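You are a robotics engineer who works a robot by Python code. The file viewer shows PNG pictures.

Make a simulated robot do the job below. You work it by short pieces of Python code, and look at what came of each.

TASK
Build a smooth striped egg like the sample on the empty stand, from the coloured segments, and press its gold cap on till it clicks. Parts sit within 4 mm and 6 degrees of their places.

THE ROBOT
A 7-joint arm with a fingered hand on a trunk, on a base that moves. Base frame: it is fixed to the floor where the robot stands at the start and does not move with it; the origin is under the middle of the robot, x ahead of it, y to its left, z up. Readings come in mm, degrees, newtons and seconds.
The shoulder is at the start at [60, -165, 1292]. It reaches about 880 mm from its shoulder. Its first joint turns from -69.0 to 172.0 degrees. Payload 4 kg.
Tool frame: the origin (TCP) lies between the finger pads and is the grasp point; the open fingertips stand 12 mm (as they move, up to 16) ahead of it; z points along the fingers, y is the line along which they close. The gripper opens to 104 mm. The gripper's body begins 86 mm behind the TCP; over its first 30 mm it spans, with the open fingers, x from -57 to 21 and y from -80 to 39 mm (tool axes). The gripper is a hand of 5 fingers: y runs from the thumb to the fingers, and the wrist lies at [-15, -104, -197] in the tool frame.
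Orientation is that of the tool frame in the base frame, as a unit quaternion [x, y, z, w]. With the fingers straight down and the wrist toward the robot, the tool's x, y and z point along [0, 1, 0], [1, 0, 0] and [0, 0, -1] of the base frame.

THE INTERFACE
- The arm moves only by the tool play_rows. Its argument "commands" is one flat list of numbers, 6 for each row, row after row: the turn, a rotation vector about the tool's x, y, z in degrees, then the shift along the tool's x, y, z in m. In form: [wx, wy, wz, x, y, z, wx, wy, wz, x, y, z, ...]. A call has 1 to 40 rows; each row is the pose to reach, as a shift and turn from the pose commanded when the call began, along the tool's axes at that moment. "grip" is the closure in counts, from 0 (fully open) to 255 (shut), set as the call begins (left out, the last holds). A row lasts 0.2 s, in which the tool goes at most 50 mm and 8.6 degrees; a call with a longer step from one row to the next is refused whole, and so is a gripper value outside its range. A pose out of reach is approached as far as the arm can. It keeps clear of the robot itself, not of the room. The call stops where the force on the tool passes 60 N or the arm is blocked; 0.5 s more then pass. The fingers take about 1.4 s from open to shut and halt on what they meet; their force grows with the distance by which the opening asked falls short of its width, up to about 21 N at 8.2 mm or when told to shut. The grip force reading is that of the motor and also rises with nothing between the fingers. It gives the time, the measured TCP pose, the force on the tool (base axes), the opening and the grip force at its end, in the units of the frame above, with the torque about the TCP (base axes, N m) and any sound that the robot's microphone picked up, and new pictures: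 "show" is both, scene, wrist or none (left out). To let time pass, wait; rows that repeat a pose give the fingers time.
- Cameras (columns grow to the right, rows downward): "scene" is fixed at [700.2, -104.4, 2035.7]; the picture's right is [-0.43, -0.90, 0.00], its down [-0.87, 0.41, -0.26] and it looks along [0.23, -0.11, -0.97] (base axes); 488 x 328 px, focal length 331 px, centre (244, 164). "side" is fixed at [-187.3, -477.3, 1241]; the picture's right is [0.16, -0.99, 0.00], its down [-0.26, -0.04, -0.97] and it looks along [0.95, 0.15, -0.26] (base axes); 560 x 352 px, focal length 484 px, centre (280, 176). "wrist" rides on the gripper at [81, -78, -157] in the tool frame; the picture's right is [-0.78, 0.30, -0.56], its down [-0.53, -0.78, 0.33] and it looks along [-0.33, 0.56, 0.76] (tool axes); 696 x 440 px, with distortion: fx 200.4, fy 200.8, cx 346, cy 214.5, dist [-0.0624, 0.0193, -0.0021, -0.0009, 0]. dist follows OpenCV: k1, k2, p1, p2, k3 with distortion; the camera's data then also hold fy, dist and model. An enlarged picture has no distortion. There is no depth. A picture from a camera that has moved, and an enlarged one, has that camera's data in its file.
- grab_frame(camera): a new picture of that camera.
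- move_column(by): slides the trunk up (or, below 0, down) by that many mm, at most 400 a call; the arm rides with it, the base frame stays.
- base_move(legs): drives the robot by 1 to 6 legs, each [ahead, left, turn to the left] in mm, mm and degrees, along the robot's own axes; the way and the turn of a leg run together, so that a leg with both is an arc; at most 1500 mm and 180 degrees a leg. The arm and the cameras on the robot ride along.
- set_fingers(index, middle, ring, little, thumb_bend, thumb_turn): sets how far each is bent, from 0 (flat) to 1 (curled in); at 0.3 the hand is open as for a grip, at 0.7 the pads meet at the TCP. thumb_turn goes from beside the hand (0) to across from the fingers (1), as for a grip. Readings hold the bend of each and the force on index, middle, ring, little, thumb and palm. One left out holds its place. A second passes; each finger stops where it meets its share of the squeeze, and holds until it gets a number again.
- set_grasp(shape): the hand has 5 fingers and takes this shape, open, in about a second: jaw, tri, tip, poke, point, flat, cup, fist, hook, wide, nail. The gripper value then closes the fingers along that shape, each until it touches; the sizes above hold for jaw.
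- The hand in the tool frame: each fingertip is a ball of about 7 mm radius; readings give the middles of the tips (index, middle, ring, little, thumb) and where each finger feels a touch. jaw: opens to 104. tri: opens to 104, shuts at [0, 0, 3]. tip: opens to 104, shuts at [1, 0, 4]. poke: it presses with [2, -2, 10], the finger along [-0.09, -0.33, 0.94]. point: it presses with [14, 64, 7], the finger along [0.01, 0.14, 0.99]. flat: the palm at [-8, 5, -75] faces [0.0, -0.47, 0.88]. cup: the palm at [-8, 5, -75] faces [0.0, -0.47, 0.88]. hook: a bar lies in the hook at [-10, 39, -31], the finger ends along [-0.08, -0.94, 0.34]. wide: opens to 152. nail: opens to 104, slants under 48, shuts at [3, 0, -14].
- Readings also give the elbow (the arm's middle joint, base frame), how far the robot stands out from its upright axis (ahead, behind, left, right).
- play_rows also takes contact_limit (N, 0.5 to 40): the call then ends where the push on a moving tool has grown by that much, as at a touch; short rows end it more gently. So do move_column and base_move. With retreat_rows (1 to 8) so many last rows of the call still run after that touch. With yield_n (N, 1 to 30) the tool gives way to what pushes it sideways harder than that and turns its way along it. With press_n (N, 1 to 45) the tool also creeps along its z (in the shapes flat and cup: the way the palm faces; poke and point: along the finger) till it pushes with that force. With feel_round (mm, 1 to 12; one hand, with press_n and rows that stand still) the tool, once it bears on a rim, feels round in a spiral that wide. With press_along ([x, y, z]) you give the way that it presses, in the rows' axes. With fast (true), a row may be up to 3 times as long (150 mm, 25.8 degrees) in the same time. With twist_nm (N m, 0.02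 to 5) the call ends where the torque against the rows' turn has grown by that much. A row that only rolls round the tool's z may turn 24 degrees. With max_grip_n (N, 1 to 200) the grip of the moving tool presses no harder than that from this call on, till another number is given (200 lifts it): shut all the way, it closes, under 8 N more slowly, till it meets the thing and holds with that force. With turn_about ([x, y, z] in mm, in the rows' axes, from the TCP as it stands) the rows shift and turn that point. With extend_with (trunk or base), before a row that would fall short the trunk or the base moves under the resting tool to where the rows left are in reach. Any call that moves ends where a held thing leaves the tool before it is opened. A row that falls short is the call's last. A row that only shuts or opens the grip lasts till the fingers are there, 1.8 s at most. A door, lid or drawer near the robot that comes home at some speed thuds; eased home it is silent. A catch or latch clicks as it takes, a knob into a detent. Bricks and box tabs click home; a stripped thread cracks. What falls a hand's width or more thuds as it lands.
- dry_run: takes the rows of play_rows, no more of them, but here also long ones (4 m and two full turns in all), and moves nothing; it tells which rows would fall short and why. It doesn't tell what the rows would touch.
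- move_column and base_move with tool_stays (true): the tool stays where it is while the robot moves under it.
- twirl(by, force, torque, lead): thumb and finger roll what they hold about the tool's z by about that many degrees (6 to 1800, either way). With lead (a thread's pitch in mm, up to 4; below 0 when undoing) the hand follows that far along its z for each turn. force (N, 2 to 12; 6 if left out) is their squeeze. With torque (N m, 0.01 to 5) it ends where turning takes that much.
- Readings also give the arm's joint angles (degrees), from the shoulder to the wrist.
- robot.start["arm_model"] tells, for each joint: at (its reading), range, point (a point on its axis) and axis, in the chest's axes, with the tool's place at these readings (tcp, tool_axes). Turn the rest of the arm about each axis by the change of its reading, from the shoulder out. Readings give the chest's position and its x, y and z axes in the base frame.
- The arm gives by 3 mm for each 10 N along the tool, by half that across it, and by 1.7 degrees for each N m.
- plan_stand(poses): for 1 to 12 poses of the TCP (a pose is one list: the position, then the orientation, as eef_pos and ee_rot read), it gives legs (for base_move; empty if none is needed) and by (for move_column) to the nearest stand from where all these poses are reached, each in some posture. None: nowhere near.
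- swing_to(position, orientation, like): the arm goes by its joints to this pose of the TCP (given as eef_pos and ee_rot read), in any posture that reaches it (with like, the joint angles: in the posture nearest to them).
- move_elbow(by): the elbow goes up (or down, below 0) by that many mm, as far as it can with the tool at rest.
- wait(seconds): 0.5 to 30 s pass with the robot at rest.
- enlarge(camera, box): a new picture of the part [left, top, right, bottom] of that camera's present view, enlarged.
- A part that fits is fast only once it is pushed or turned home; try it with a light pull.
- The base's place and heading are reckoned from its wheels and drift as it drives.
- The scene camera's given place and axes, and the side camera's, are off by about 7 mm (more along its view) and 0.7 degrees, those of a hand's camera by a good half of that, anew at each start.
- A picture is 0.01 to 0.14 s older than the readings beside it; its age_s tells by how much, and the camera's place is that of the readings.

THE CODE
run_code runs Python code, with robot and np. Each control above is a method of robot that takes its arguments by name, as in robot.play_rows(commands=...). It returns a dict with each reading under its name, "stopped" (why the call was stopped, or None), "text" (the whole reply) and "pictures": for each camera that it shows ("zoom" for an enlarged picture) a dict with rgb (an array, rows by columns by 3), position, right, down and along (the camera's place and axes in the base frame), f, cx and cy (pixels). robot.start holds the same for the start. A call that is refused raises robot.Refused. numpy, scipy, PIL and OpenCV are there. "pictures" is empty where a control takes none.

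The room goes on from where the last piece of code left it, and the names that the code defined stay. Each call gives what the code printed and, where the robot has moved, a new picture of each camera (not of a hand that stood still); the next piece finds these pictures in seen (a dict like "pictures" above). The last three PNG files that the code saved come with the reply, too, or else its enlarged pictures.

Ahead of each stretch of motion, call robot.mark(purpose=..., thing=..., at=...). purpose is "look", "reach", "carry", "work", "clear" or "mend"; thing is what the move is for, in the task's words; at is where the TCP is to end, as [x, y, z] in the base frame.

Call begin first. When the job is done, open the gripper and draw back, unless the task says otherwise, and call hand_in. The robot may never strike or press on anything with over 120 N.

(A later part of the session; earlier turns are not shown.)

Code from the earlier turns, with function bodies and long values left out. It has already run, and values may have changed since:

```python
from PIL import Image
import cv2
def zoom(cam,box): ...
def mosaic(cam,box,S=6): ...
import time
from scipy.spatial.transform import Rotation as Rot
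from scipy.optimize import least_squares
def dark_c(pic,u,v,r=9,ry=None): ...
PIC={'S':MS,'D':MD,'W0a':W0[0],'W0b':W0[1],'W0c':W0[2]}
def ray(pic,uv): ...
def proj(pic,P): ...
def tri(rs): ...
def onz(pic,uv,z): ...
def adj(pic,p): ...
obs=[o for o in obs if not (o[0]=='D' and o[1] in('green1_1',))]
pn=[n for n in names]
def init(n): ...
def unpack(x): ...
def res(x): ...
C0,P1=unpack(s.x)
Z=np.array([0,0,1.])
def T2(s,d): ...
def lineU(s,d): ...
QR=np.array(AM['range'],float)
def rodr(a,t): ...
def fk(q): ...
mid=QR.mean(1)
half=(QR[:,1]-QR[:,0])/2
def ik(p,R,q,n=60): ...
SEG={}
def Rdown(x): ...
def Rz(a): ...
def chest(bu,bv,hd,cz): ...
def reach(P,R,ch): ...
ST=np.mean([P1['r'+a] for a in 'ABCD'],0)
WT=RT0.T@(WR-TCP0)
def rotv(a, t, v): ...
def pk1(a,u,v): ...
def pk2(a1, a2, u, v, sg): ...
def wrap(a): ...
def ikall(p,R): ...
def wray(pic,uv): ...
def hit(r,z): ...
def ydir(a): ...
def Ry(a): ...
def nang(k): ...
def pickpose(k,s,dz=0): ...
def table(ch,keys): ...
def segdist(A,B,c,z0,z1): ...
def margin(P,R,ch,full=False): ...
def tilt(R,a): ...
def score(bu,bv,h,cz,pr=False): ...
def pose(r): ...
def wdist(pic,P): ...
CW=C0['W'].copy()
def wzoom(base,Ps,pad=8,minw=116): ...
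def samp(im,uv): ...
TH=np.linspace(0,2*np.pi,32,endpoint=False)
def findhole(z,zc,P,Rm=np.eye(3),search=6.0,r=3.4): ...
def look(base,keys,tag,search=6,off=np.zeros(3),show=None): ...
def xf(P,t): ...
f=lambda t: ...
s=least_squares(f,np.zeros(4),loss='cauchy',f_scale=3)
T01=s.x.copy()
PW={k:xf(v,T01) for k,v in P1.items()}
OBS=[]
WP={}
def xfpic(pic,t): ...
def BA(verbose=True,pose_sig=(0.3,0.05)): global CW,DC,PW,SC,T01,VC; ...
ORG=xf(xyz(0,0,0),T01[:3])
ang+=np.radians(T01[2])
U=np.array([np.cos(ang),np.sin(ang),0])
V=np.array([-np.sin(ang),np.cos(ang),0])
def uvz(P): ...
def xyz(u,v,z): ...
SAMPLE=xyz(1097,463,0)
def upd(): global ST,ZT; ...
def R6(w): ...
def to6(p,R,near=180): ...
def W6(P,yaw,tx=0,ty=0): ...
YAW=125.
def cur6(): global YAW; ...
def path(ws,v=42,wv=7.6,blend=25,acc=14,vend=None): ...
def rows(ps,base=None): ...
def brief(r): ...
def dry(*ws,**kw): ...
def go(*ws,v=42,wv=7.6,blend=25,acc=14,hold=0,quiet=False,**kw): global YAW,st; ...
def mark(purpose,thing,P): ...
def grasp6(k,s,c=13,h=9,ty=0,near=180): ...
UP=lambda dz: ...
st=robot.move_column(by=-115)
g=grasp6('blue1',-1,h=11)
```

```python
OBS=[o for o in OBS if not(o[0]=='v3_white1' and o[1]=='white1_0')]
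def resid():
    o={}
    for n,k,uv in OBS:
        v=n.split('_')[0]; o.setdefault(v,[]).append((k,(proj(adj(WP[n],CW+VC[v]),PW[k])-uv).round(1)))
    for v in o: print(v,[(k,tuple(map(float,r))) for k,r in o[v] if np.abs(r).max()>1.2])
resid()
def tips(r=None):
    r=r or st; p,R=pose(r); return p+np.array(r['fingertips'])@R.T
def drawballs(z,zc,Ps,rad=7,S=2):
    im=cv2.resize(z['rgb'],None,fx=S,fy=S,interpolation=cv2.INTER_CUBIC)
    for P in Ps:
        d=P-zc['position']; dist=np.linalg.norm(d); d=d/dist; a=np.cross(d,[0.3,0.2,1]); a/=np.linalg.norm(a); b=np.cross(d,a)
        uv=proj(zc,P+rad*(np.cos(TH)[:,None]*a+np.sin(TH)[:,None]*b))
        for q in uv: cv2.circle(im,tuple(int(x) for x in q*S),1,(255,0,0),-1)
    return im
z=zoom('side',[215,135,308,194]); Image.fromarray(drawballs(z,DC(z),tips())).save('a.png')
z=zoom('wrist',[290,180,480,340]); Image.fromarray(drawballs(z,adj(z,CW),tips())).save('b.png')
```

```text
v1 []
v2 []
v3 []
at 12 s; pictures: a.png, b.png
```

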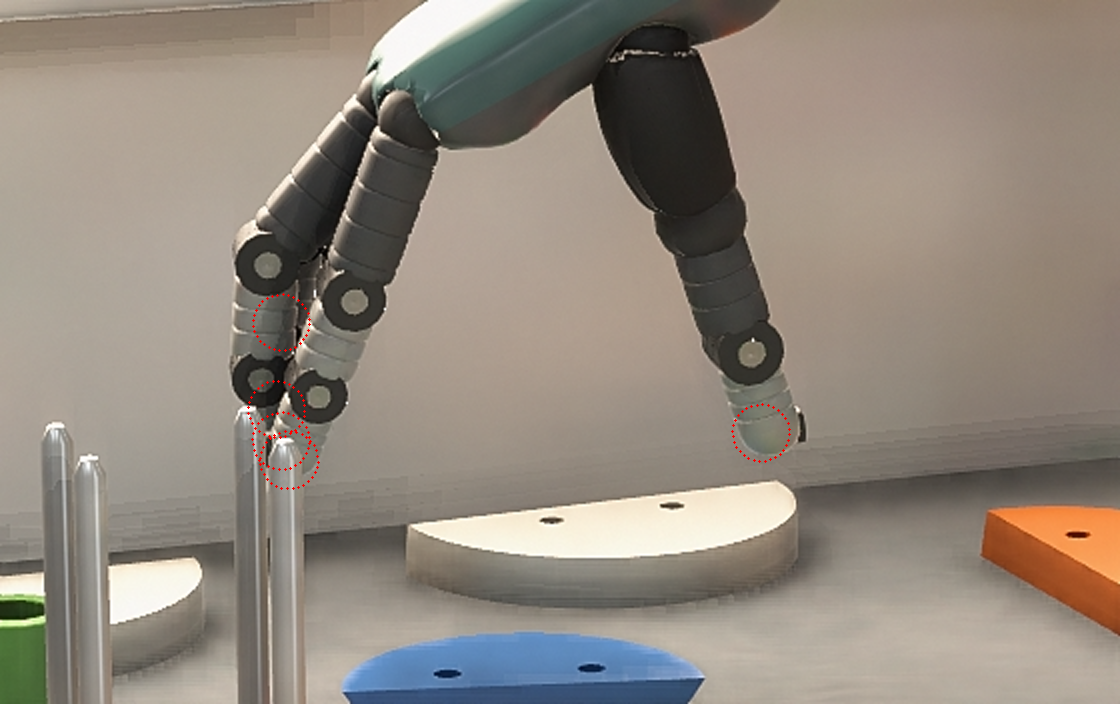

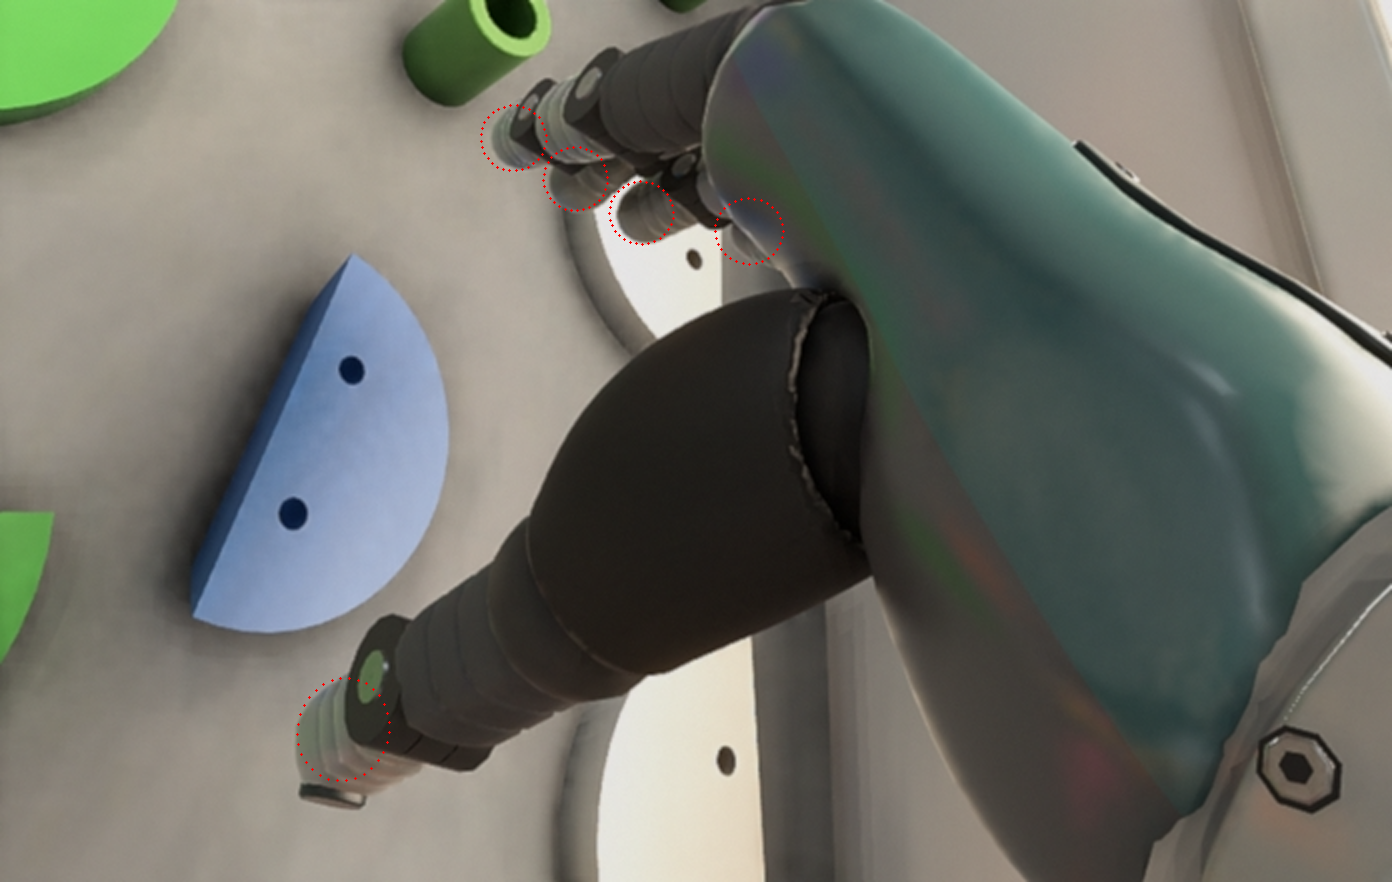

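```python
zs=zoom('side',[215,135,308,194]); zw=z
TIPOBS=[('D',{a:b for a,b in zs.items() if a!='rgb'},tips()[4],np.array([766,428])/2,1.2)]
for i,uv in [(4,(343,741)),(0,(517,140)),(1,(580,184)),(2,(647,214))]: TIPOBS.append(('W',{a:b for a,b in zw.items() if a!='rgb'},tips()[i],np.array(uv)/2,2.5))
def BA(verbose=True,pose_sig=(0.4,0.06)):
    global CW,PW,SC,DC,T01,VC
    views=sorted(set(n.split('_')[0] for n,k,uv in OBS)); nv=len(views)
    x0=np.r_[C0['S'],C0['D'],CW,T01[:3],PW['blue1_0'][2],PW['rA'][2],np.concatenate([PW[n][:2] for n in pn]),np.concatenate([VC.get(v,np.zeros(6)) for v in views])]
    grp={}
    for n,k,uv in OBS: grp.setdefault(n,[]).append((k,uv))
    for n,k,uv in obs: grp.setdefault(n,[]).append((k,uv))
    idx={n:i for i,n in enumerate(pn)}; isr=np.array([len(n)==2 for n in pn])
    G={n:(np.array([idx[k] for k,_ in l]),np.array([u for _,u in l])) for n,l in grp.items()}
    def un(x): return np.c_[x[23:23+2*len(pn)].reshape(-1,2),np.where(isr,x[22],x[21])]
    cache={}
    def cam(n,p,t=None):
        key=(n,p.tobytes(),None if t is None else t.tobytes())
        if key not in cache:
            if len(cache)>20000: cache.clear()
            cache[key]=adj(WP[n],p) if t is None else xfpic(adj(PIC[n],p),t)
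        return cache[key]
    def f(x):
        P=un(x); r=[]; vc=x[23+2*len(pn):].reshape(-1,6)
        for n,(ii,uv) in G.items():
            if n in PIC: c=cam(n,x[{'S':0,'D':6,'W':12}[n[0]]:][:6],x[18:21])
            else: c=cam(n,x[12:18]+vc[views.index(n.split('_')[0])])
            r.append(((proj(c,P[ii])-uv)/np.where(isr[ii],2.0,0.5)[:,None]).ravel())
        for c,pic,Pt,uv,sg in TIPOBS:
            cc=adj(pic,x[12:18]) if c=='W' else xfpic(adj(pic,x[{'S':0,'D':6}[c]:][:6]),x[18:21])
            r.append((proj(cc,Pt)-uv)/sg)
        r+=[x[:6]/[4,4,7,.4,.4,.4],x[6:12]/[4,4,7,.4,.4,.4],x[12:18]/[2.5,2.5,4,.25,.25,.25],(vc/np.repeat(pose_sig,3)).ravel()]
        return np.concatenate(r)
    s=least_squares(f,x0,loss='soft_l1',max_nfev=25); x=s.x; P=un(x); PW={n:P[i] for i,n in enumerate(pn)}
    C0['S']=x[:6];C0['D']=x[6:12];CW=x[12:18].copy();T01=x[18:21].copy(); VC=dict(zip(views,x[23+2*len(pn):].reshape(-1,6)))
    if verbose:
        cov=np.linalg.inv(s.jac.T@s.jac); sd=np.sqrt(np.diag(cov))
        print('CW',CW,'sd',sd[12:18],'T01',T01,'z',x[21:23],sd[21].round(2),'rms',np.sqrt(np.mean(s.fun**2)).round(2),'max',np.abs(s.fun).max().round(1),'VCmax',np.abs(np.array(list(VC.values()))).max(0))
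BA(); upd()
def grasp6(k,s,h=11.5,tz=4,ty=0,near=180,c=None):
    g=SEG[k]; x=s*g['n']; yaw=near+wrap(np.degrees(np.arctan2(x@V,x@U))-90-near)
    P=g['c']+g['n']*(c or (12 if s<0 else 17.5)); P[2]=ZT+h+tz
    return W6(P,yaw,0,ty)
g=grasp6('blue1',-1,h=12.5,tz=5.5); print(uvz(g[:3]),g[3:],ZT)
mark('reach','blue segment',g)
go(g,v=25,max_grip_n=8,show='wrist')
z=zoom('side',[215,150,308,209]); Image.fromarray(drawballs(z,DC(z),tips())).save('a.png')
z=zoom('wrist',[280,180,440,340]); Image.fromarray(drawballs(z,adj(z,CW),tips(),S=1)).save('b.png')
```

```text
CW [-1.52 -3.04 -0.35  0.28  0.19 -0.01] sd [0.47 0.5  0.71 0.08 0.05 0.1 ] T01 [ 9.88 -4.41  0.17] z [814.34 971.37] 0.67 rms 0.82 max 6.8 VCmax [0.55 0.07 0.54 0.04 0.03 0.01]
[750.03 410.01 818.34] [167.83   0.     0.  ] 800.3446914738942
t 13.2 stopped None uvz [752.41 408.24 817.7 ] yaw/tilt [168.27  -0.04   0.23] F [-0.4, -0.4, -0.7] T [0.01, 0.04, -0.02] w 103.8 ff [0.0, 0.1, 0.1, 0.0, 0.0, 0.1] q [-66. 138.  11.  82.  26.  23.  76.] elbow [ 978.  231. 1263.]
    ["joints allow a turn about the tool's z of: [80.0, 0.0]"]
at 13 s; pictures: scene, wrist, side, a.png, b.png
```

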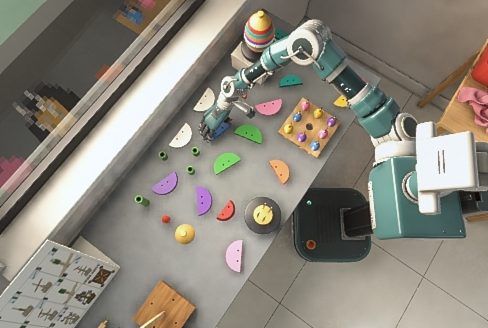

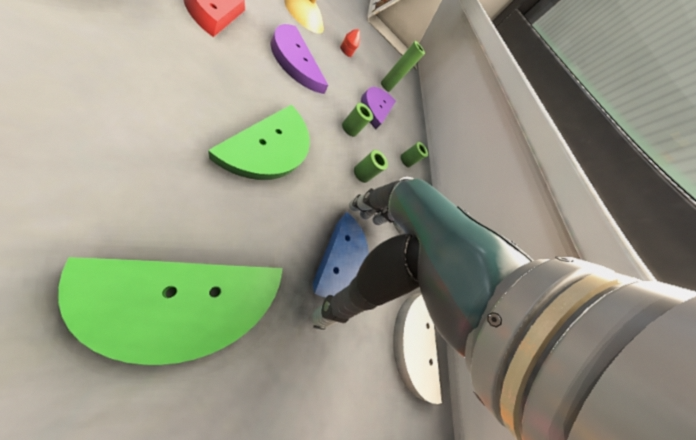

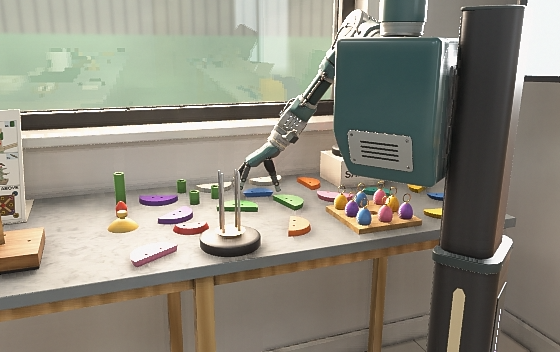

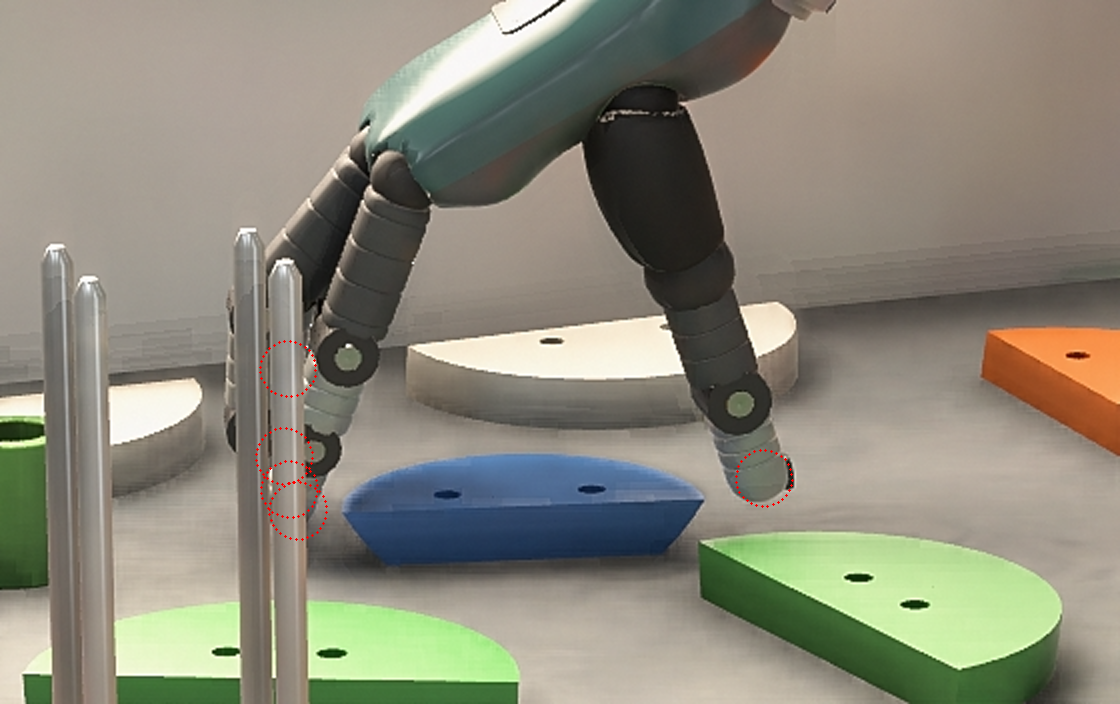

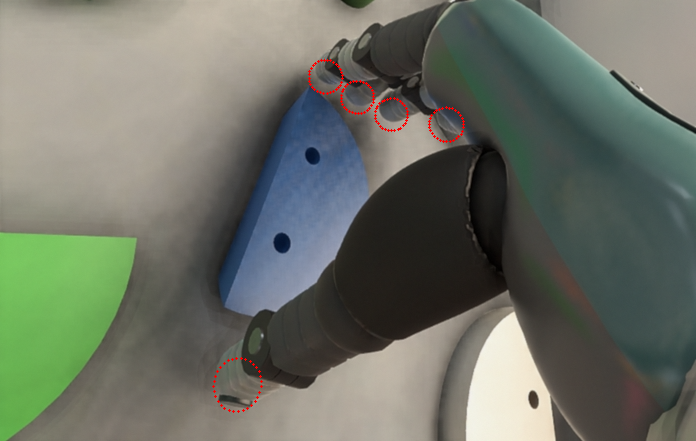

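```python
look(seen['wrist'],['blue1','green1','green2','white2','purple1','purple2'],'v4',search=3)
st=robot.set_fingers(index=0.55,middle=0.55,thumb_bend=0.55); brief(st); print(st['text'])
z=zoom('side',[215,150,308,209]); Image.fromarray(drawballs(z,DC(z),tips(),S=1)).save('a.png')
z=zoom('wrist',[280,180,440,340]); Image.fromarray(drawballs(z,adj(z,CW),tips(),S=1)).save('b.png')
def CH(r=None):
    r=r or st; return np.array(r['chest position']),np.array(r['chest axes']).T
def branches(w,ch=None):
    c,Rc=ch or CH(); R=R6(w); Q,E=ikall(Rc.T@(w[:3]-c),Rc.T@R); o=[]
    if not len(Q): return 'none'
    Ew=E@Rc.T+c; m=np.minimum(Q-QR[:,0],QR[:,1]-Q).min(1)
    for hi in(0,1):
        for fl in (0,1):
            g=((Q[:,1]>90)==hi)&((Q[:,5]>0)==fl)&(Ew[:,2]>1000)
            if g.any(): i=np.where(g,m,-9).argmax(); o.append('%s m%d %s ez%d'%('LH'[hi],m[i],Q[i].round().astype(int).tolist(),Ew[i,2]))
    return ' | '.join(o)
for a in(90,180,270,360): print(a,branches(W6(np.r_[ST[:2],960],a)))
for k,s in dict(blue1=-1,blue2=1,yellow1=1,yellow2=-1,pink1=-1,pink2=1,green1=-1,green2=-1).items(): print(k,branches(grasp6(k,s)))
```

```text
t 14.5 stopped None uvz [750.42 407.99 817.4 ] yaw/tilt [168.27  -0.04   0.23] F [1.2, 0.3, 0.3] T [-0.01, 0.01, -0.03] w 90.1 ff [0.1, 1.0, 0.0, 0.0, 0.9, 0.0] q [-66. 138.  11.  82.  26.  23.  76.] elbow [ 977.  228. 1262.]
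    ['mean force: [-0.05, 0.24, 0.12]', 'touch: [-, [-9.4, 34.1, 4.0], -, -, [3.0, -48.0, 4.2]]']
time: 14.5
eef_pos: [1169.8, -211.4, 817.4]
ee_rot: [-0.157, 0.988, 0.0, -0.002]
force: [1.2, 0.3, 0.3]
mean force: [-0.05, 0.24, 0.12]
torque: [-0.01, 0.01, -0.03]
width: 90.1
finger_force: 1.5
shape: fingers
bend: [0.35, 0.44, 0.3, 0.3, 0.33, 0.97]
finger forces: [0.1, 1.0, 0.0, 0.0, 0.9, 0.0]
fingertips: [[6.9, 50.5, 6.6], [-11.6, 40.4, 4.9], [-28.2, 59.0, -0.2], [-43.2, 56.6, -18.7], [2.6, -55.3, 2.9]]
touch: [-, [-9.4, 34.1, 4.0], -, -, [3.0, -48.0, 4.2]]
joint angles: [-66.0, 138.0, 11.3, 81.6, 25.7, 23.2, 76.4]
elbow: [1126.3, -497.2, 1261.8]
trunk travel left (down, up): [-672.0, 238.0]
robot x, y, heading: [646.0, -602.4, 64.9]
stands out: [659.0, 240.0, 240.0, 465.0]
chest position: [650.6, -601.2, 1176.7]
chest axes: [[0.4235, 0.9059, -0.0028], [-0.9059, 0.4235, 0.0033], [0.0042, 0.0011, 1.0]]
90 L m19 [129, 2, -126, 124, 86, -74, 149] ez1379 | L m19 [129, 2, -126, 124, -94, 74, -31] ez1379
180 L m13 [123, 35, -130, 130, 64, -30, 55] ez1320 | L m13 [123, 35, -130, 130, -116, 30, -125] ez1320 | H m3 [-61, 143, 54, 130, 65, -33, 52] ez1302 | H m3 [-61, 143, 54, 130, -115, 33, -128] ez1302
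270 L m35 [91, 30, -94, 98, 127, -79, -82] ez1178 | L m41 [100, 29, -106, 98, -45, 73, 93] ez1222
360 L m13 [111, 4, -118, 93, 126, -99, -158] ez1289 | L m21 [118, 0, -126, 93, -47, 92, 16] ez1322
blue1 L m63 [56, 63, -70, 81, 99, -45, -38] ez1087 | L m36 [84, 63, -110, 81, -61, 33, 136] ez1151 | H m0 [-66, 145, 2, 81, -133, -28, -118] ez1271 | H m0 [-66, 145, 2, 81, 47, 28, 62] ez1271
blue2 L m15 [-50, 40, 70, 80, 97, -94, -91] ez1012 | L m37 [130, 66, 110, 80, 63, 77, 11] ez1247 | H m17 [2, 111, -94, 80, -146, -62, -155] ez1277 | H m36 [-7, 110, -90, 80, 39, 64, 23] ez1276
yellow1 L m15 [99, 52, 118, 110, -99, -89, 157] ez1197 | L m33 [131, 60, 106, 110, 66, 69, -17] ez1274 | H m9 [-49, 120, -74, 110, -114, -69, 163] ez1274 | H m28 [-17, 118, -90, 110, 51, 55, -8] ez1313
yellow2 L m20 [0, 87, -42, 38, 144, -95, -150] ez1146 | L m21 [72, 88, -122, 38, -28, 93, 28] ez1156
pink1 L m37 [70, 15, -90, 82, 85, -48, -24] ez1061 | L m24 [92, 8, -122, 82, -61, 24, 148] ez1176
pink2 L m25 [92, 5, 122, 112, -54, -88, -142] ez1178 | L m25 [92, 5, 122, 112, 126, 88, 38] ez1178 | H m32 [82, 102, -114, 112, 83, -23, -6] ez1175 | H m32 [-14, 111, -38, 112, 90, 3, 3] ez1277
green1 L m40 [80, 59, -106, 103, 62, -33, 26] ez1138 | L m25 [92, 56, -122, 103, -119, 26, -147] ez1173 | H m1 [-65, 145, 18, 103, -10, -8, 128] ez1280
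green2 L m21 [89, 72, -122, 122, 29, -62, 98] ez1164 | L m13 [96, 70, -130, 122, -151, 61, -79] ez1177 | H m8 [-58, 134, 10, 122, 24, -47, 133] ez1285 | H m8 [-58, 134, 10, 122, -156, 47, -47] ez1285
at 15 s; pictures: scene, wrist, side, tiles.png, a.png, b.png
```

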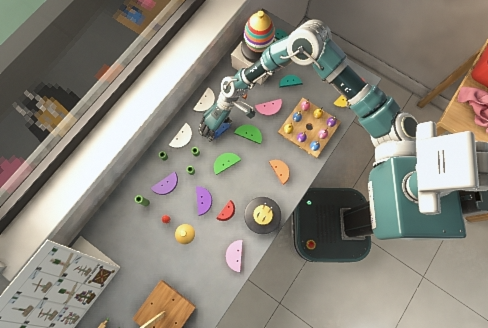

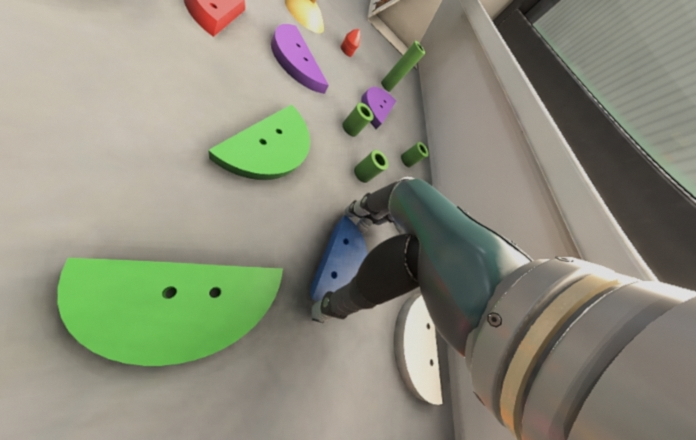

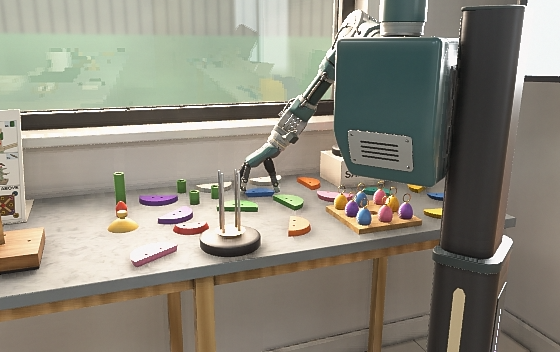

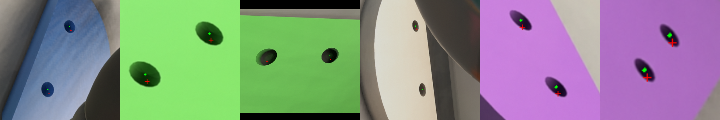

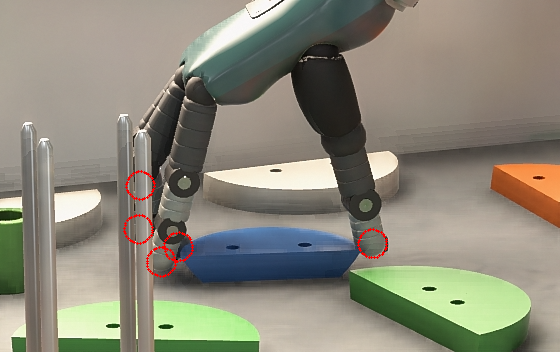

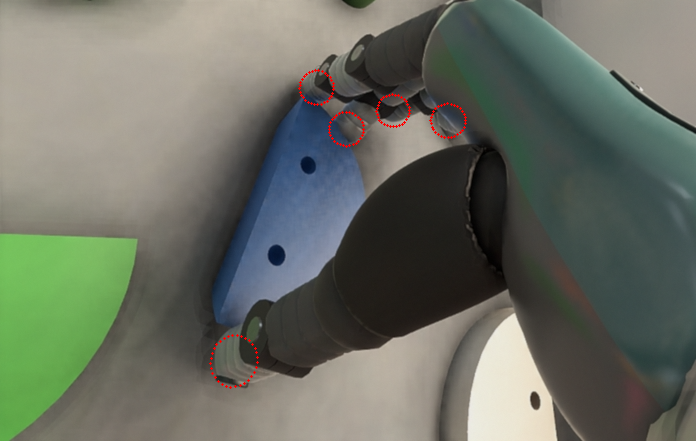

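```python
st=robot.wait(seconds=0.8); brief(st); print(st['bend'],st['fingertips'],st['finger_force'])
```

```text
t 15.3 stopped None uvz [750.51 407.94 817.4 ] yaw/tilt [168.27   0.08   0.24] F [1.1, -0.1, 0.3] T [-0.04, 0.0, 0.01] w 89.5 ff [0.0, 0.2, 0.0, 0.0, 0.2, 0.1] q [-66. 138.  11.  82.  26.  23.  76.] elbow [ 977.  228. 1262.]
    ['mean force: [0.14, -0.09, -0.37]']
[0.35, 0.49, 0.3, 0.3, 0.35, 0.97] [[6.7, 49.2, 6.5], [-10.7, 34.0, 4.0], [-28.2, 59.0, -0.2], [-43.2, 56.6, -18.7], [2.6, -55.3, 2.9]] 0.1
at 15 s; pictures: scene, wrist, side
```

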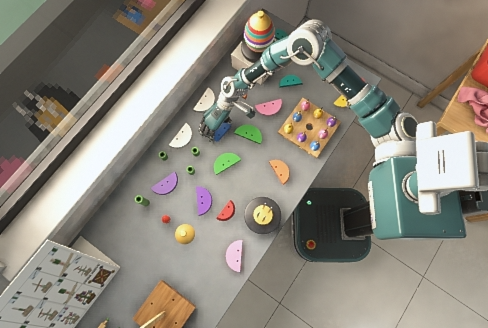

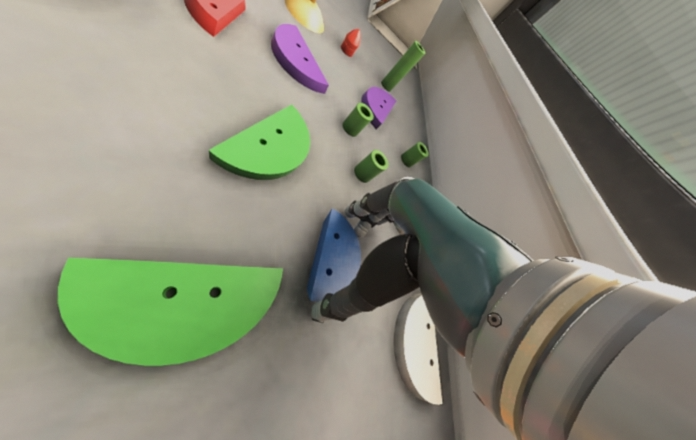

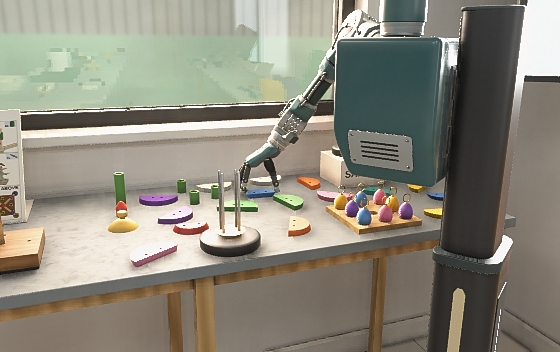

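```python
r=robot.grab_frame(camera='wrist'); print(r['text'])
z=zoom('side',[215,150,308,209]); Image.fromarray(drawballs(z,DC(z),tips(),S=2)).save('a.png')
z=zoom('wrist',[280,180,440,340]); Image.fromarray(drawballs(z,adj(z,CW),tips(),S=2)).save('b.png')
```

```text
taken
at 15 s; pictures: a.png, b.png
```

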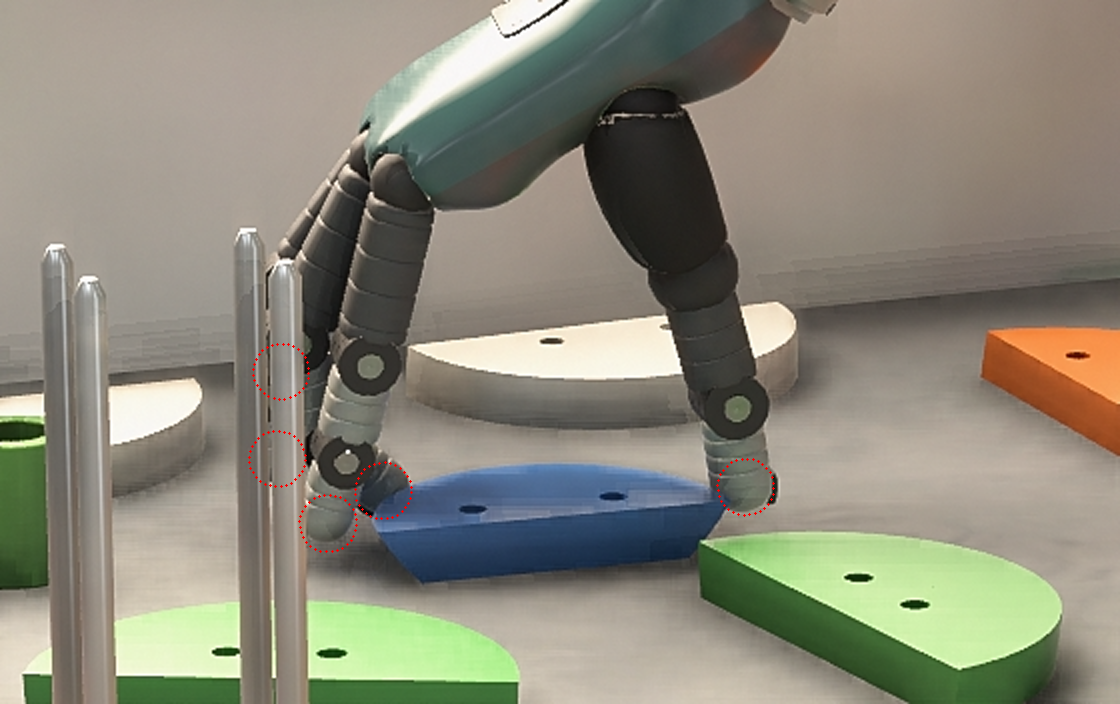

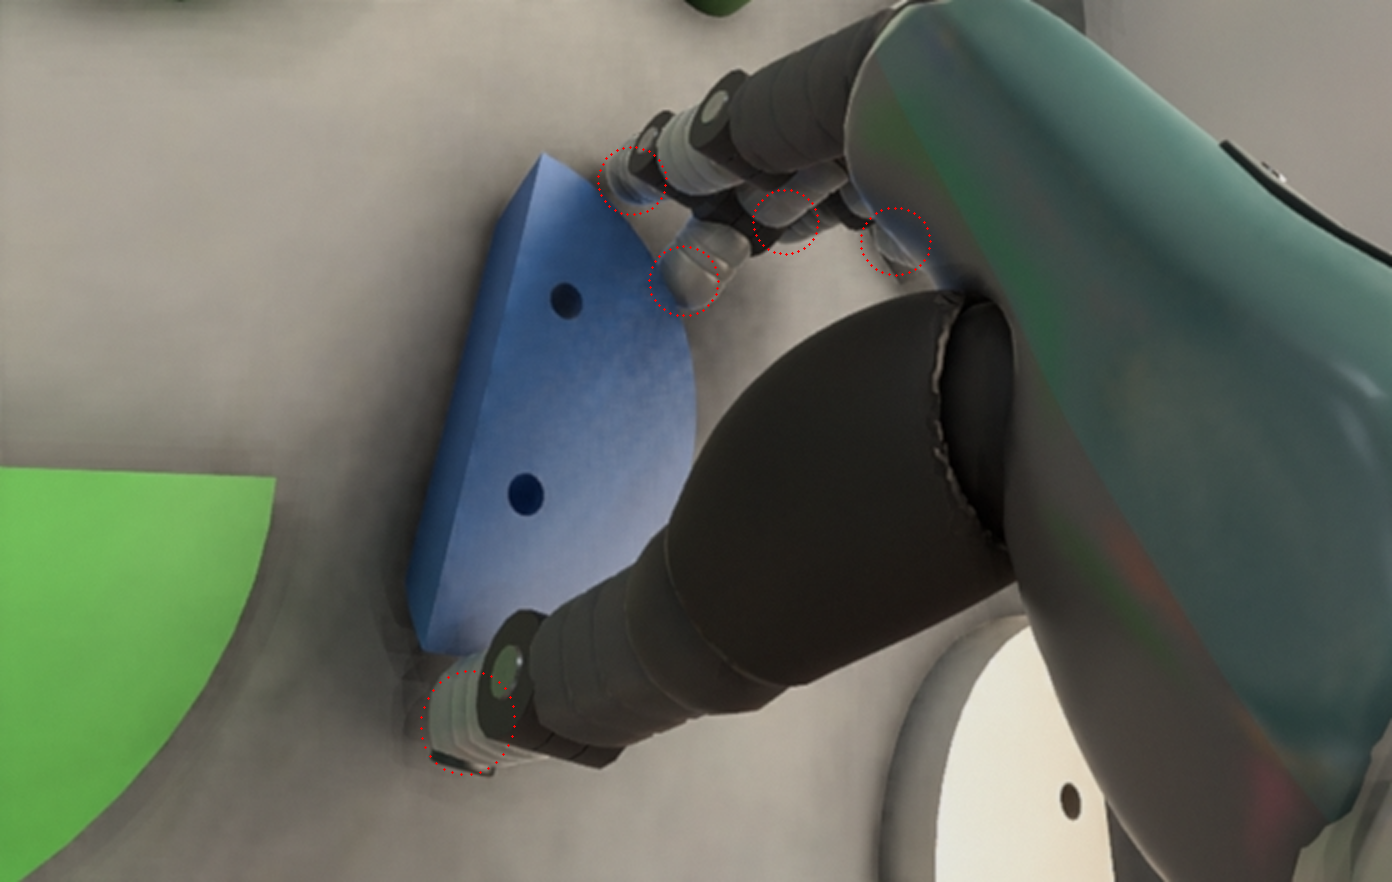

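```python
mark('mend','blue segment',st['eef_pos'])
st=robot.set_fingers(index=0.6,middle=0.3,thumb_bend=0.6); brief(st); print(st['bend'],st['fingertips'],st['finger_force'])
z=zoom('side',[215,150,308,209]); Image.fromarray(drawballs(z,DC(z),tips(),S=1)).save('a.png')
z=zoom('wrist',[280,180,440,340]); Image.fromarray(drawballs(z,adj(z,CW),tips(),S=1)).save('b.png')
```

```text
t 17.3 stopped None uvz [750.68 407.84 817.2 ] yaw/tilt [168.27   0.08   0.24] F [-0.1, -0.5, 0.3] T [0.02, 0.03, 0.0] w 62.1 ff [0.0, 0.0, 0.1, 0.0, 0.1, 0.0] q [-66. 138.  11.  82.  26.  23.  76.] elbow [ 978.  230. 1261.]
    ['mean force: [0.21, 0.07, 0.37]']
[0.42, 0.3, 0.3, 0.3, 0.37, 0.98] [[6.5, 38.3, 7.5], [-12.0, 58.0, 3.8], [-28.2, 59.0, -0.2], [-43.2, 56.6, -18.7], [3.2, -39.1, 4.7]] 0.1
at 17 s; pictures: scene, wrist, side, a.png, b.png
```

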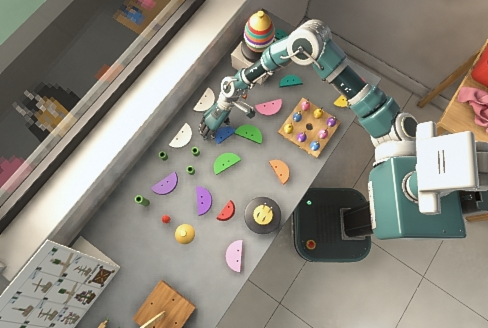

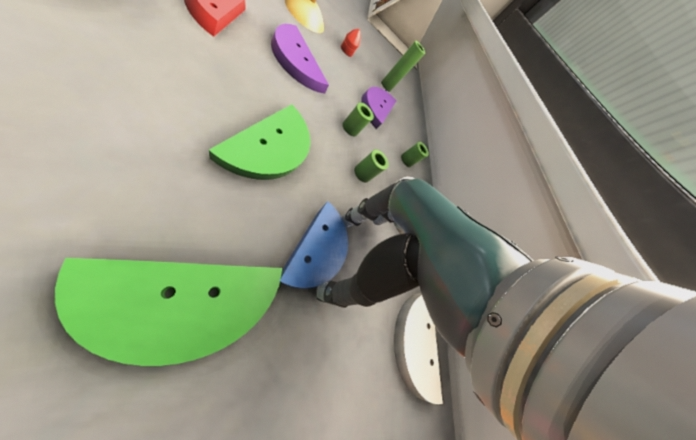

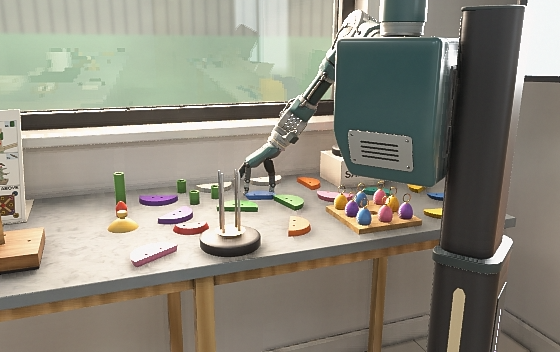

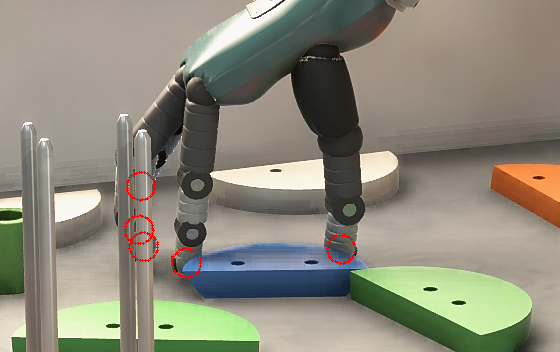

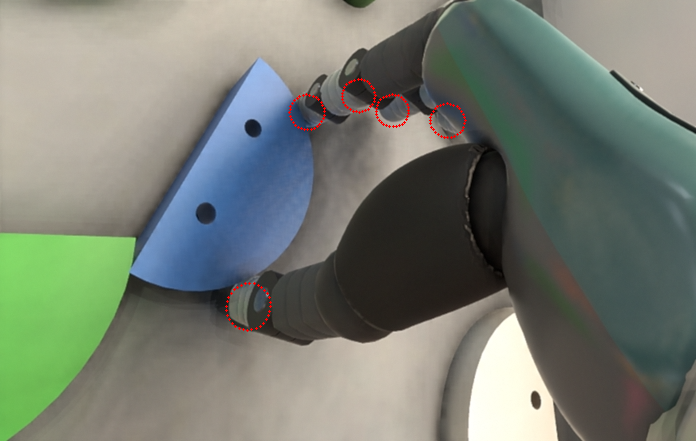

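```python
zc=adj(z,CW); p,R=pose(st)
def intool(uv): return R.T@(onz(zc,np.array(uv,float),ZT+14)-p)
for nm,pts in [('before first close',[(312,156),(282,242),(313,86),(222,313)]),('first close',[(308,165),(276,255)]),('after wait',[(283,150),(263,247),(271,76),(212,325)]),('second close',[(253,128),(205,213),(259,58),(131,271)])]:
    print(nm,[intool(q)[:2].round(1) for q in pts])
r=robot.grab_frame(camera='wrist'); print(r.keys())
z2=zoom('wrist',[230,170,430,340]); Image.fromarray(z2['rgb']).save('b.png')
```

```text
before first close [array([ 0.3, 19.6]), array([  0.4, -15.7]), array([10.3, 47.4]), array([ 11.9, -44.7])]
first close [array([ 0.7, 15.3]), array([  0.9, -20.7])]
after wait [array([12.5, 15. ]), array([  6.5, -20.5]), array([28.3, 39.7]), array([ 13.5, -48.9])]
second close [array([26.6, 16.1]), array([ 30. , -19.8]), array([35.7, 43.5]), array([ 43.2, -45.1])]
dict_keys(['stopped', 'text', 'taken', 'pictures'])
at 17 s; pictures: b.png
```

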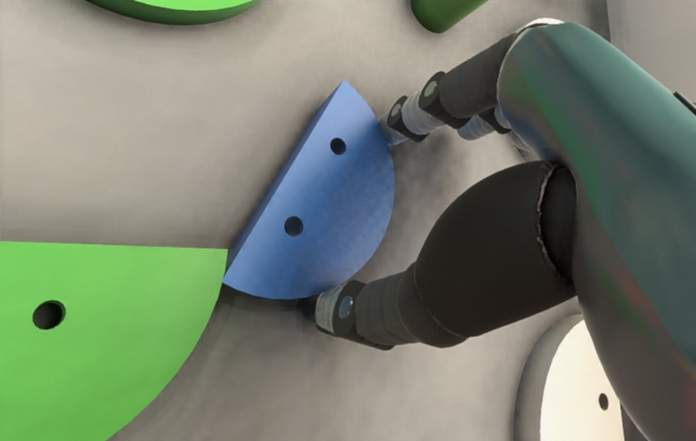

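```python
def poseA(k,yawnear):
    g=SEG[k]; yaw=nang(k); d=wrap(yawnear-yaw); T=abs(d)<90
    yaw=yawnear+wrap(yaw+(0 if T else 180)-yawnear)
    P=g['c']+g['n']*g['R']/2; P[2]=ZT+15
    return W6(P,yaw)
def marg2(w,ch,full=False,zmin=1020):
    c,Rc=ch; R=R6(w); P=w[:3]; Q,E=ikall(Rc.T@(P-c),Rc.T@R)
    if len(Q)==0: return -1
    Ew=E@Rc.T+c; Ww=np.tile(P+R@WT,(len(Q),1))
    m=np.minimum(Q-QR[:,0],QR[:,1]-Q); m[:,3]=np.minimum(m[:,3],(Q[:,3]-14)); m=m.min(1)
    ok=(Ew[:,2]>zmin)&(E[:,1]<-100)&(segdist(Ew,Ww,ST,800,972)>75)&(segdist(Ew,Ww,SAMPLE,800,1060)>110)&(Q[:,1]<85)&(Q[:,2]<25)&(Q[:,5]<10)
    m=np.where(ok,m,-1); i=m.argmax()
    return m[i] if not full else (round(m[i]),Q[i].round(),uvz(Ew[i]).round())
YN=dict(blue1=72,blue2=73,yellow1=81,yellow2=122,pink1=121,pink2=51,green1=67,green2=192,white1=91,white2=95,purple1=132,purple2=71,orange1=155,orange2=3,teal1=44,teal2=181,red1=269,red2=169)
PA={k:poseA(k,a) for k,a in YN.items()}; PA['cap']=W6(xyz(364,277,840),150); PA['g2T']=poseA('green2',12)
for a in(0,90,180,270,360): PA['S%d'%a]=W6(np.r_[ST[:2],900],a)
HD=np.degrees(ang)+90
print(' '*18,' '.join('%4s'%(k[:3]+k[-1] if len(k)>4 else k) for k in PA))
for bu,bv,h,cz in [(831,-240,35,1177),(831,-240,35,1290),(831,-240,15,1250),(831,-240,0,1250),(760,-240,0,1250),(760,-240,15,1250),(700,-240,0,1250),(700,-240,15,1250),(640,-240,0,1250),(640,-240,15,1250),(560,-240,0,1250),(480,-240,0,1250),(900,-240,15,1250),(960,-240,15,1200),(1020,-240,15,1200),(1020,-240,30,1200)]:
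    ch=chest(bu,bv,HD+h,cz)
    print('%4d %4d %3d %4d'%(bu,bv,h,cz),' '.join('%4d'%min(marg2(w+UP(dz),ch) for dz in(0,100)) for w in PA.values()))
```

```text
blu1 blu2 yel1 yel2 pin1 pin2 gre1 gre2 whi1 whi2 pur1 pur2 ora1 ora2 tea1 tea2 red1 red2  cap  g2T   S0  S90 S180 S270 S360
 831 -240  35 1177   37   -1   -1   -1   24   14   25   42   45   56   50   -1   -1   18   -1   -1   28   -1   33    8   11   20   14   32   11
 831 -240  35 1290   44   -1   -1   -1   23   22   29   49   26   43   48   -1    5   27   -1   -1   14   -1   26    8   15   21   16   40   15
 831 -240  15 1250   42   -1   -1   -1   -1   28   31   54   -1   31   24   -1    9   21   29   -1   -1   -1   -1   12   -1   15   27   24   -1
 831 -240   0 1250   25   28   -1   52   -1   30   -1   46   -1   -1   -1   -1   17   -1   36   -1   -1   -1   -1   18   -1   -1   27   -1   -1
 760 -240   0 1250   36   -1   -1   35   -1   33   28   49   -1   11   18   -1   13   -1   40   -1   -1   -1   -1   19   -1    2   25   18   -1
 760 -240  15 1250   45   -1   -1   40   -1   26   31   51   21   36   36   -1    6   27   33   -1   -1   -1   -1   15   10   17   16   34   10
 700 -240   0 1250   45   -1   -1    7   -1   35   33   46   -1   15   28   -1   12   -1   44   -1   -1   -1   -1   21   -1   14   18   28   -1
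 700 -240  15 1250   47   -1   -1   17   22   27   32   48   33   37   46   -1    5   28   38   -1   28   -1   27   18   14    7    9   36   14
 640 -240   0 1250   50   -1   -1   -1   19   36   35   43   17   14   38   -1   13   -1   51   -1   17    8   18   24    9    4   12   33    9
 640 -240  15 1250   49   -1   -1   -1   25   30   33   44   40   35   40   23    8   27   40   -1   33   -1   37   21   17   -1    4   31   17
 560 -240   0 1250   55   31   -1   -1   19   42   37   38   26   -1   43   -1   18   -1   56   -1   29   -1   32   25   10   -1    8   32   10
 480 -240   0 1250   57   -1   -1   -1    8   51   36   23   27   -1   39   30   27   -1   38   -1   28   -1   44   28    6   -1    8   27    6
 900 -240  15 1250   35   -1   -1   50   -1   26   22   57   -1   20   -1   -1   15    3   28   -1   -1   -1   -1   13   -1   -1   32   -1   -1
 960 -240  15 1200   27   -1   -1   40   -1   25   -1   53   -1   17   -1   -1   19   -1   25   -1   -1   -1   -1   16   -1   -1   22   -1   -1
1020 -240  15 1200   -1    2   -1   34   -1   25   -1   43   -1   -1   -1   -1   29   -1   25   -1   -1   -1   -1   -1   -1   -1   -1   -1   -1
1020 -240  30 1200   38   -1   -1   -1   -1   22   20   57   -1   27   -1   -1   20   16   21   13   -1   -1   -1   12   -1   -1   30   -1   -1
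at 17 s; pictures: none, as the robot has not moved
```

```python
def track(q,ws,ch,kn=0.1):
    c,Rc=ch; q=np.array(q,float); worst=0; mm=99; ez=9999; Qs=[]
    for w in ws:
        p=Rc.T@(w[:3]-c); R=Rc.T@R6(w)
        for it in range(3):
            pp,RR,ps,ax=fk(q); Ee=R@RR.T
            e=np.r_[(p-pp)/300,0.5*np.array([Ee[2,1]-Ee[1,2],Ee[0,2]-Ee[2,0],Ee[1,0]-Ee[0,1]])]
            J=np.r_[np.cross(ax,pp-ps).T/300,ax.T]; x=(q-mid)/half
            Wi=np.diag(1/(1+30*np.abs(x)**12)); Ji=Wi@J.T@np.linalg.inv(J@Wi@J.T+3e-4*np.eye(6))
            dq=Ji@e+(np.eye(7)-np.linalg.pinv(J)@J)@(-x**7*kn)*(it<2)
            dq*=min(1,0.2/max(np.abs(dq).max(),1e-9)); q=np.clip(q+np.degrees(dq),QR[:,0],QR[:,1])
        pp,RR,ps,ax=fk(q); err=np.linalg.norm(p-pp)+300*np.linalg.norm(R-RR)/1.41
        worst=max(worst,err); ez=min(ez,(Rc@ps[3]+c)[2]); mm=min(mm,np.minimum(q-QR[:,0],QR[:,1]-q).min()); Qs.append(q)
    return q,worst,err,mm,ez
def lin(ws,step=25):
    o=[]
    for a,b in zip(ws[:-1],ws[1:]):
        n=max(1,int(max(np.linalg.norm(b[:3]-a[:3])/step,abs(b[3]-a[3])/5))); o+=[a+(b-a)*i/n for i in range(1,n+1)]
    return o
def tour(ch,keys,y0=180):
    s0=W6(np.r_[ST[:2],1010],y0); r=marg2(s0,ch,True)
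    if r==-1 or r[0]<0: return 'no stand'
    o=[]
    for k in keys:
        t=[]
        for yn in(nang(k)%360,(nang(k)+180)%360):
            w=poseA(k,yn); q,worst,err,mm,ez=track(r[1],lin([s0,w+UP(190),w]),ch)
            t.append('%s%3d:%3s'%('T' if not t else 'F',w[3],'%d'%mm if worst<8 else '-'))
        o.append(' '.join(t))
    for a in (90,270): 
        q,worst,err,mm,ez=track(r[1],lin([s0,W6(s0[:3],a),W6(s0[:3],a)+UP(-100)]),ch); o.append('S%d:%3s'%(a,'%d'%mm if worst<8 else '-'))
    return ' | '.join(o)
keys=['blue2','yellow1','yellow2','red2','teal1','teal2']; print(keys)
t=time.time()
for a in [(831,-240,35,1177),(831,-240,35,1290),(831,-240,15,1250),(760,-240,15,1250),(760,-240,5,1250),(700,-240,10,1250),(760,-300,15,1250),(700,-300,10,1250),(640,-300,10,1250),(900,-240,30,1200),(960,-240,30,1200),(960,-300,15,1200),(900,-300,15,1200)]:
    print(a,tour(chest(a[0],a[1],HD+a[2],a[3]),keys))
print(time.time()-t)
```

```text
['blue2', 'yellow1', 'yellow2', 'red2', 'teal1', 'teal2']
(831, -240, 35, 1177) T252:  2 F 72:  - | T260:  1 F 80:  - | T121:  0 F301:  - | T349:  - F169:  - | T 44:  - F224:  3 | T  0:  - F180:  - | S90:  9 | S270: 15
(831, -240, 35, 1290) T252:  - F 72:  - | T260:  4 F 80:  - | T121:  2 F301:  - | T349:  - F169:  - | T 44:  - F224: 12 | T  0:  0 F180:  - | S90: 11 | S270: 16
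(831, -240, 15, 1250) T252:  0 F 72:  - | T260:  5 F 80:  - | T121:  8 F301:  - | T349:  - F169:  - | T 44:  3 F224: 16 | T  0:  8 F180:  - | S90: 15 | S270: 24
(760, -240, 15, 1250) T252:  - F 72:  - | T260:  2 F 80:  - | T121:  0 F301:  - | T349:  - F169:  - | T 44:  0 F224: 11 | T  0:  - F180:  - | S90:  9 | S270: 13
(760, -240, 5, 1250) T252:  - F 72:  - | T260:  1 F 80:  - | T121: 12 F301:  - | T349:  - F169:  2 | T 44:  5 F224: 10 | T  0:  - F180:  - | S90: 14 | S270: 23
(700, -240, 10, 1250) T252:  - F 72:  - | T260:  0 F 80:  - | T121:  7 F301:  - | T349:  - F169:  - | T 44:  1 F224:  - | T  0:  - F180:  - | S90:  2 | S270: 10
(760, -300, 15, 1250) T252:  - F 72:  5 | T260:  0 F 80:  - | T121: 16 F301:  - | T349:  - F169:  0 | T 44: 11 F224:  - | T  0:  - F180:  - | S90: 16 | S270: 24
(700, -300, 10, 1250) T252:  - F 72:  9 | T260:  - F 80:  0 | T121:  - F301:  - | T349:  - F169:  - | T 44: 13 F224:  - | T  0:  - F180:  - | S90: 10 | S270: 24
(640, -300, 10, 1250) T252:  - F 72: 10 | T260:  - F 80:  4 | T121:  - F301:  - | T349:  - F169:  - | T 44: 12 F224:  - | T  0:  - F180:  - | S90:  3 | S270: 19
(900, -240, 30, 1200) T252:  1 F 72:  - | T260:  6 F 80:  - | T121:  4 F301:  - | T349:  - F169:  - | T 44:  0 F224: 14 | T  0:  5 F180:  - | S90: 20 | S270: 27
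(960, -240, 30, 1200) T252:  4 F 72:  - | T260:  7 F 80:  - | T121:  6 F301:  - | T349:  - F169:  - | T 44:  4 F224: 18 | T  0: 10 F180:  - | S90: 14 | S270: 21
(960, -300, 15, 1200) T252:  1 F 72:  4 | T260:  7 F 80:  - | T121: 25 F301:  - | T349:  - F169:  6 | T 44: 18 F224: 11 | T  0:  - F180:  - | S90:  3 | S270:  -
(900, -300, 15, 1200) T252:  - F 72:  3 | T260:  2 F 80:  - | T121: 23 F301:  - | T349:  - F169:  7 | T 44: 18 F224:  8 | T  0:  - F180:  - | S90: 12 | S270:  9
10.157225608825684
at 17 s; pictures: none, as the robot has not moved
```

```python
def tour2(ch,items,y0=180):
    s0=W6(np.r_[ST[:2],1010],y0); r=marg2(s0,ch,True)
    if r==-1 or r[0]<0: return [-1]*len(items)
    o=[]
    for w in items.values():
        q,worst,err,mm,ez=track(r[1],lin([s0,w+UP(1000-w[2]),w],35),ch); o.append(int(mm) if worst<8 else -1)
    return o
IT={k:PA[k] for k in ['blue1','blue2','yellow1','yellow2','pink1','pink2','green1','green2','S90','S180','S270']}
print(list(IT)); t=time.time(); out=[]
for bu in(660,720,780,840):
  for bv in(-280,-340):
    for h in(-10,0,10,20):
      for cz in(1200,1290,1380):
        o=tour2(chest(bu,bv,HD+h,cz),IT); out.append((sum(min(x,10) if x>=0 else -10 for x in o),(bu,bv,h,cz),o))
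out.sort(reverse=True)
for o in out[:14]: print(o)
print(time.time()-t)
```

```text
['blue1', 'blue2', 'yellow1', 'yellow2', 'pink1', 'pink2', 'green1', 'green2', 'S90', 'S180', 'S270']
(99, (780, -340, 10, 1200), [36, 14, 2, 28, 7, 25, 31, 35, 26, 35, 15])
(90, (780, -340, 20, 1200), [31, 10, -1, 14, 18, 19, 30, 33, 21, 30, 18])
(90, (660, -340, 0, 1200), [29, 22, 13, -1, 13, 26, 27, 14, 17, 28, 15])
(89, (660, -340, 10, 1200), [26, 17, 9, -1, 24, 21, 25, 29, 11, 26, 18])
(88, (720, -340, 10, 1290), [30, 18, 8, -1, 17, 24, 32, 10, 18, 33, 21])
(87, (840, -340, 20, 1200), [39, 9, -1, 18, 8, 23, 29, 40, 24, 36, 16])
(87, (720, -280, 10, 1380), [29, 14, 7, -1, 14, 20, 28, 22, 10, 29, 26])
(86, (840, -340, 20, 1290), [24, 12, -1, 17, 6, 25, 28, 34, 17, 41, 20])
(86, (720, -340, 0, 1200), [27, 21, 10, -1, 6, 28, 26, 22, 24, 34, 14])
(86, (660, -280, -10, 1290), [24, 18, 10, -1, 7, 22, 25, 9, 15, 25, 19])
(85, (780, -340, 0, 1200), [16, 20, 6, 10, -1, 27, 17, 23, 17, 35, 9])
(85, (720, -340, 10, 1200), [31, 16, 5, -1, 15, 22, 30, 33, 18, 29, 17])
(84, (720, -280, 10, 1200), [20, 4, -1, 15, 11, 10, 19, 22, 10, 18, 22])
(82, (780, -280, 10, 1290), [29, 6, -1, 19, 6, 16, 26, 30, 15, 30, 24])
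40.025222301483154
at 17 s; pictures: none, as the robot has not moved
```

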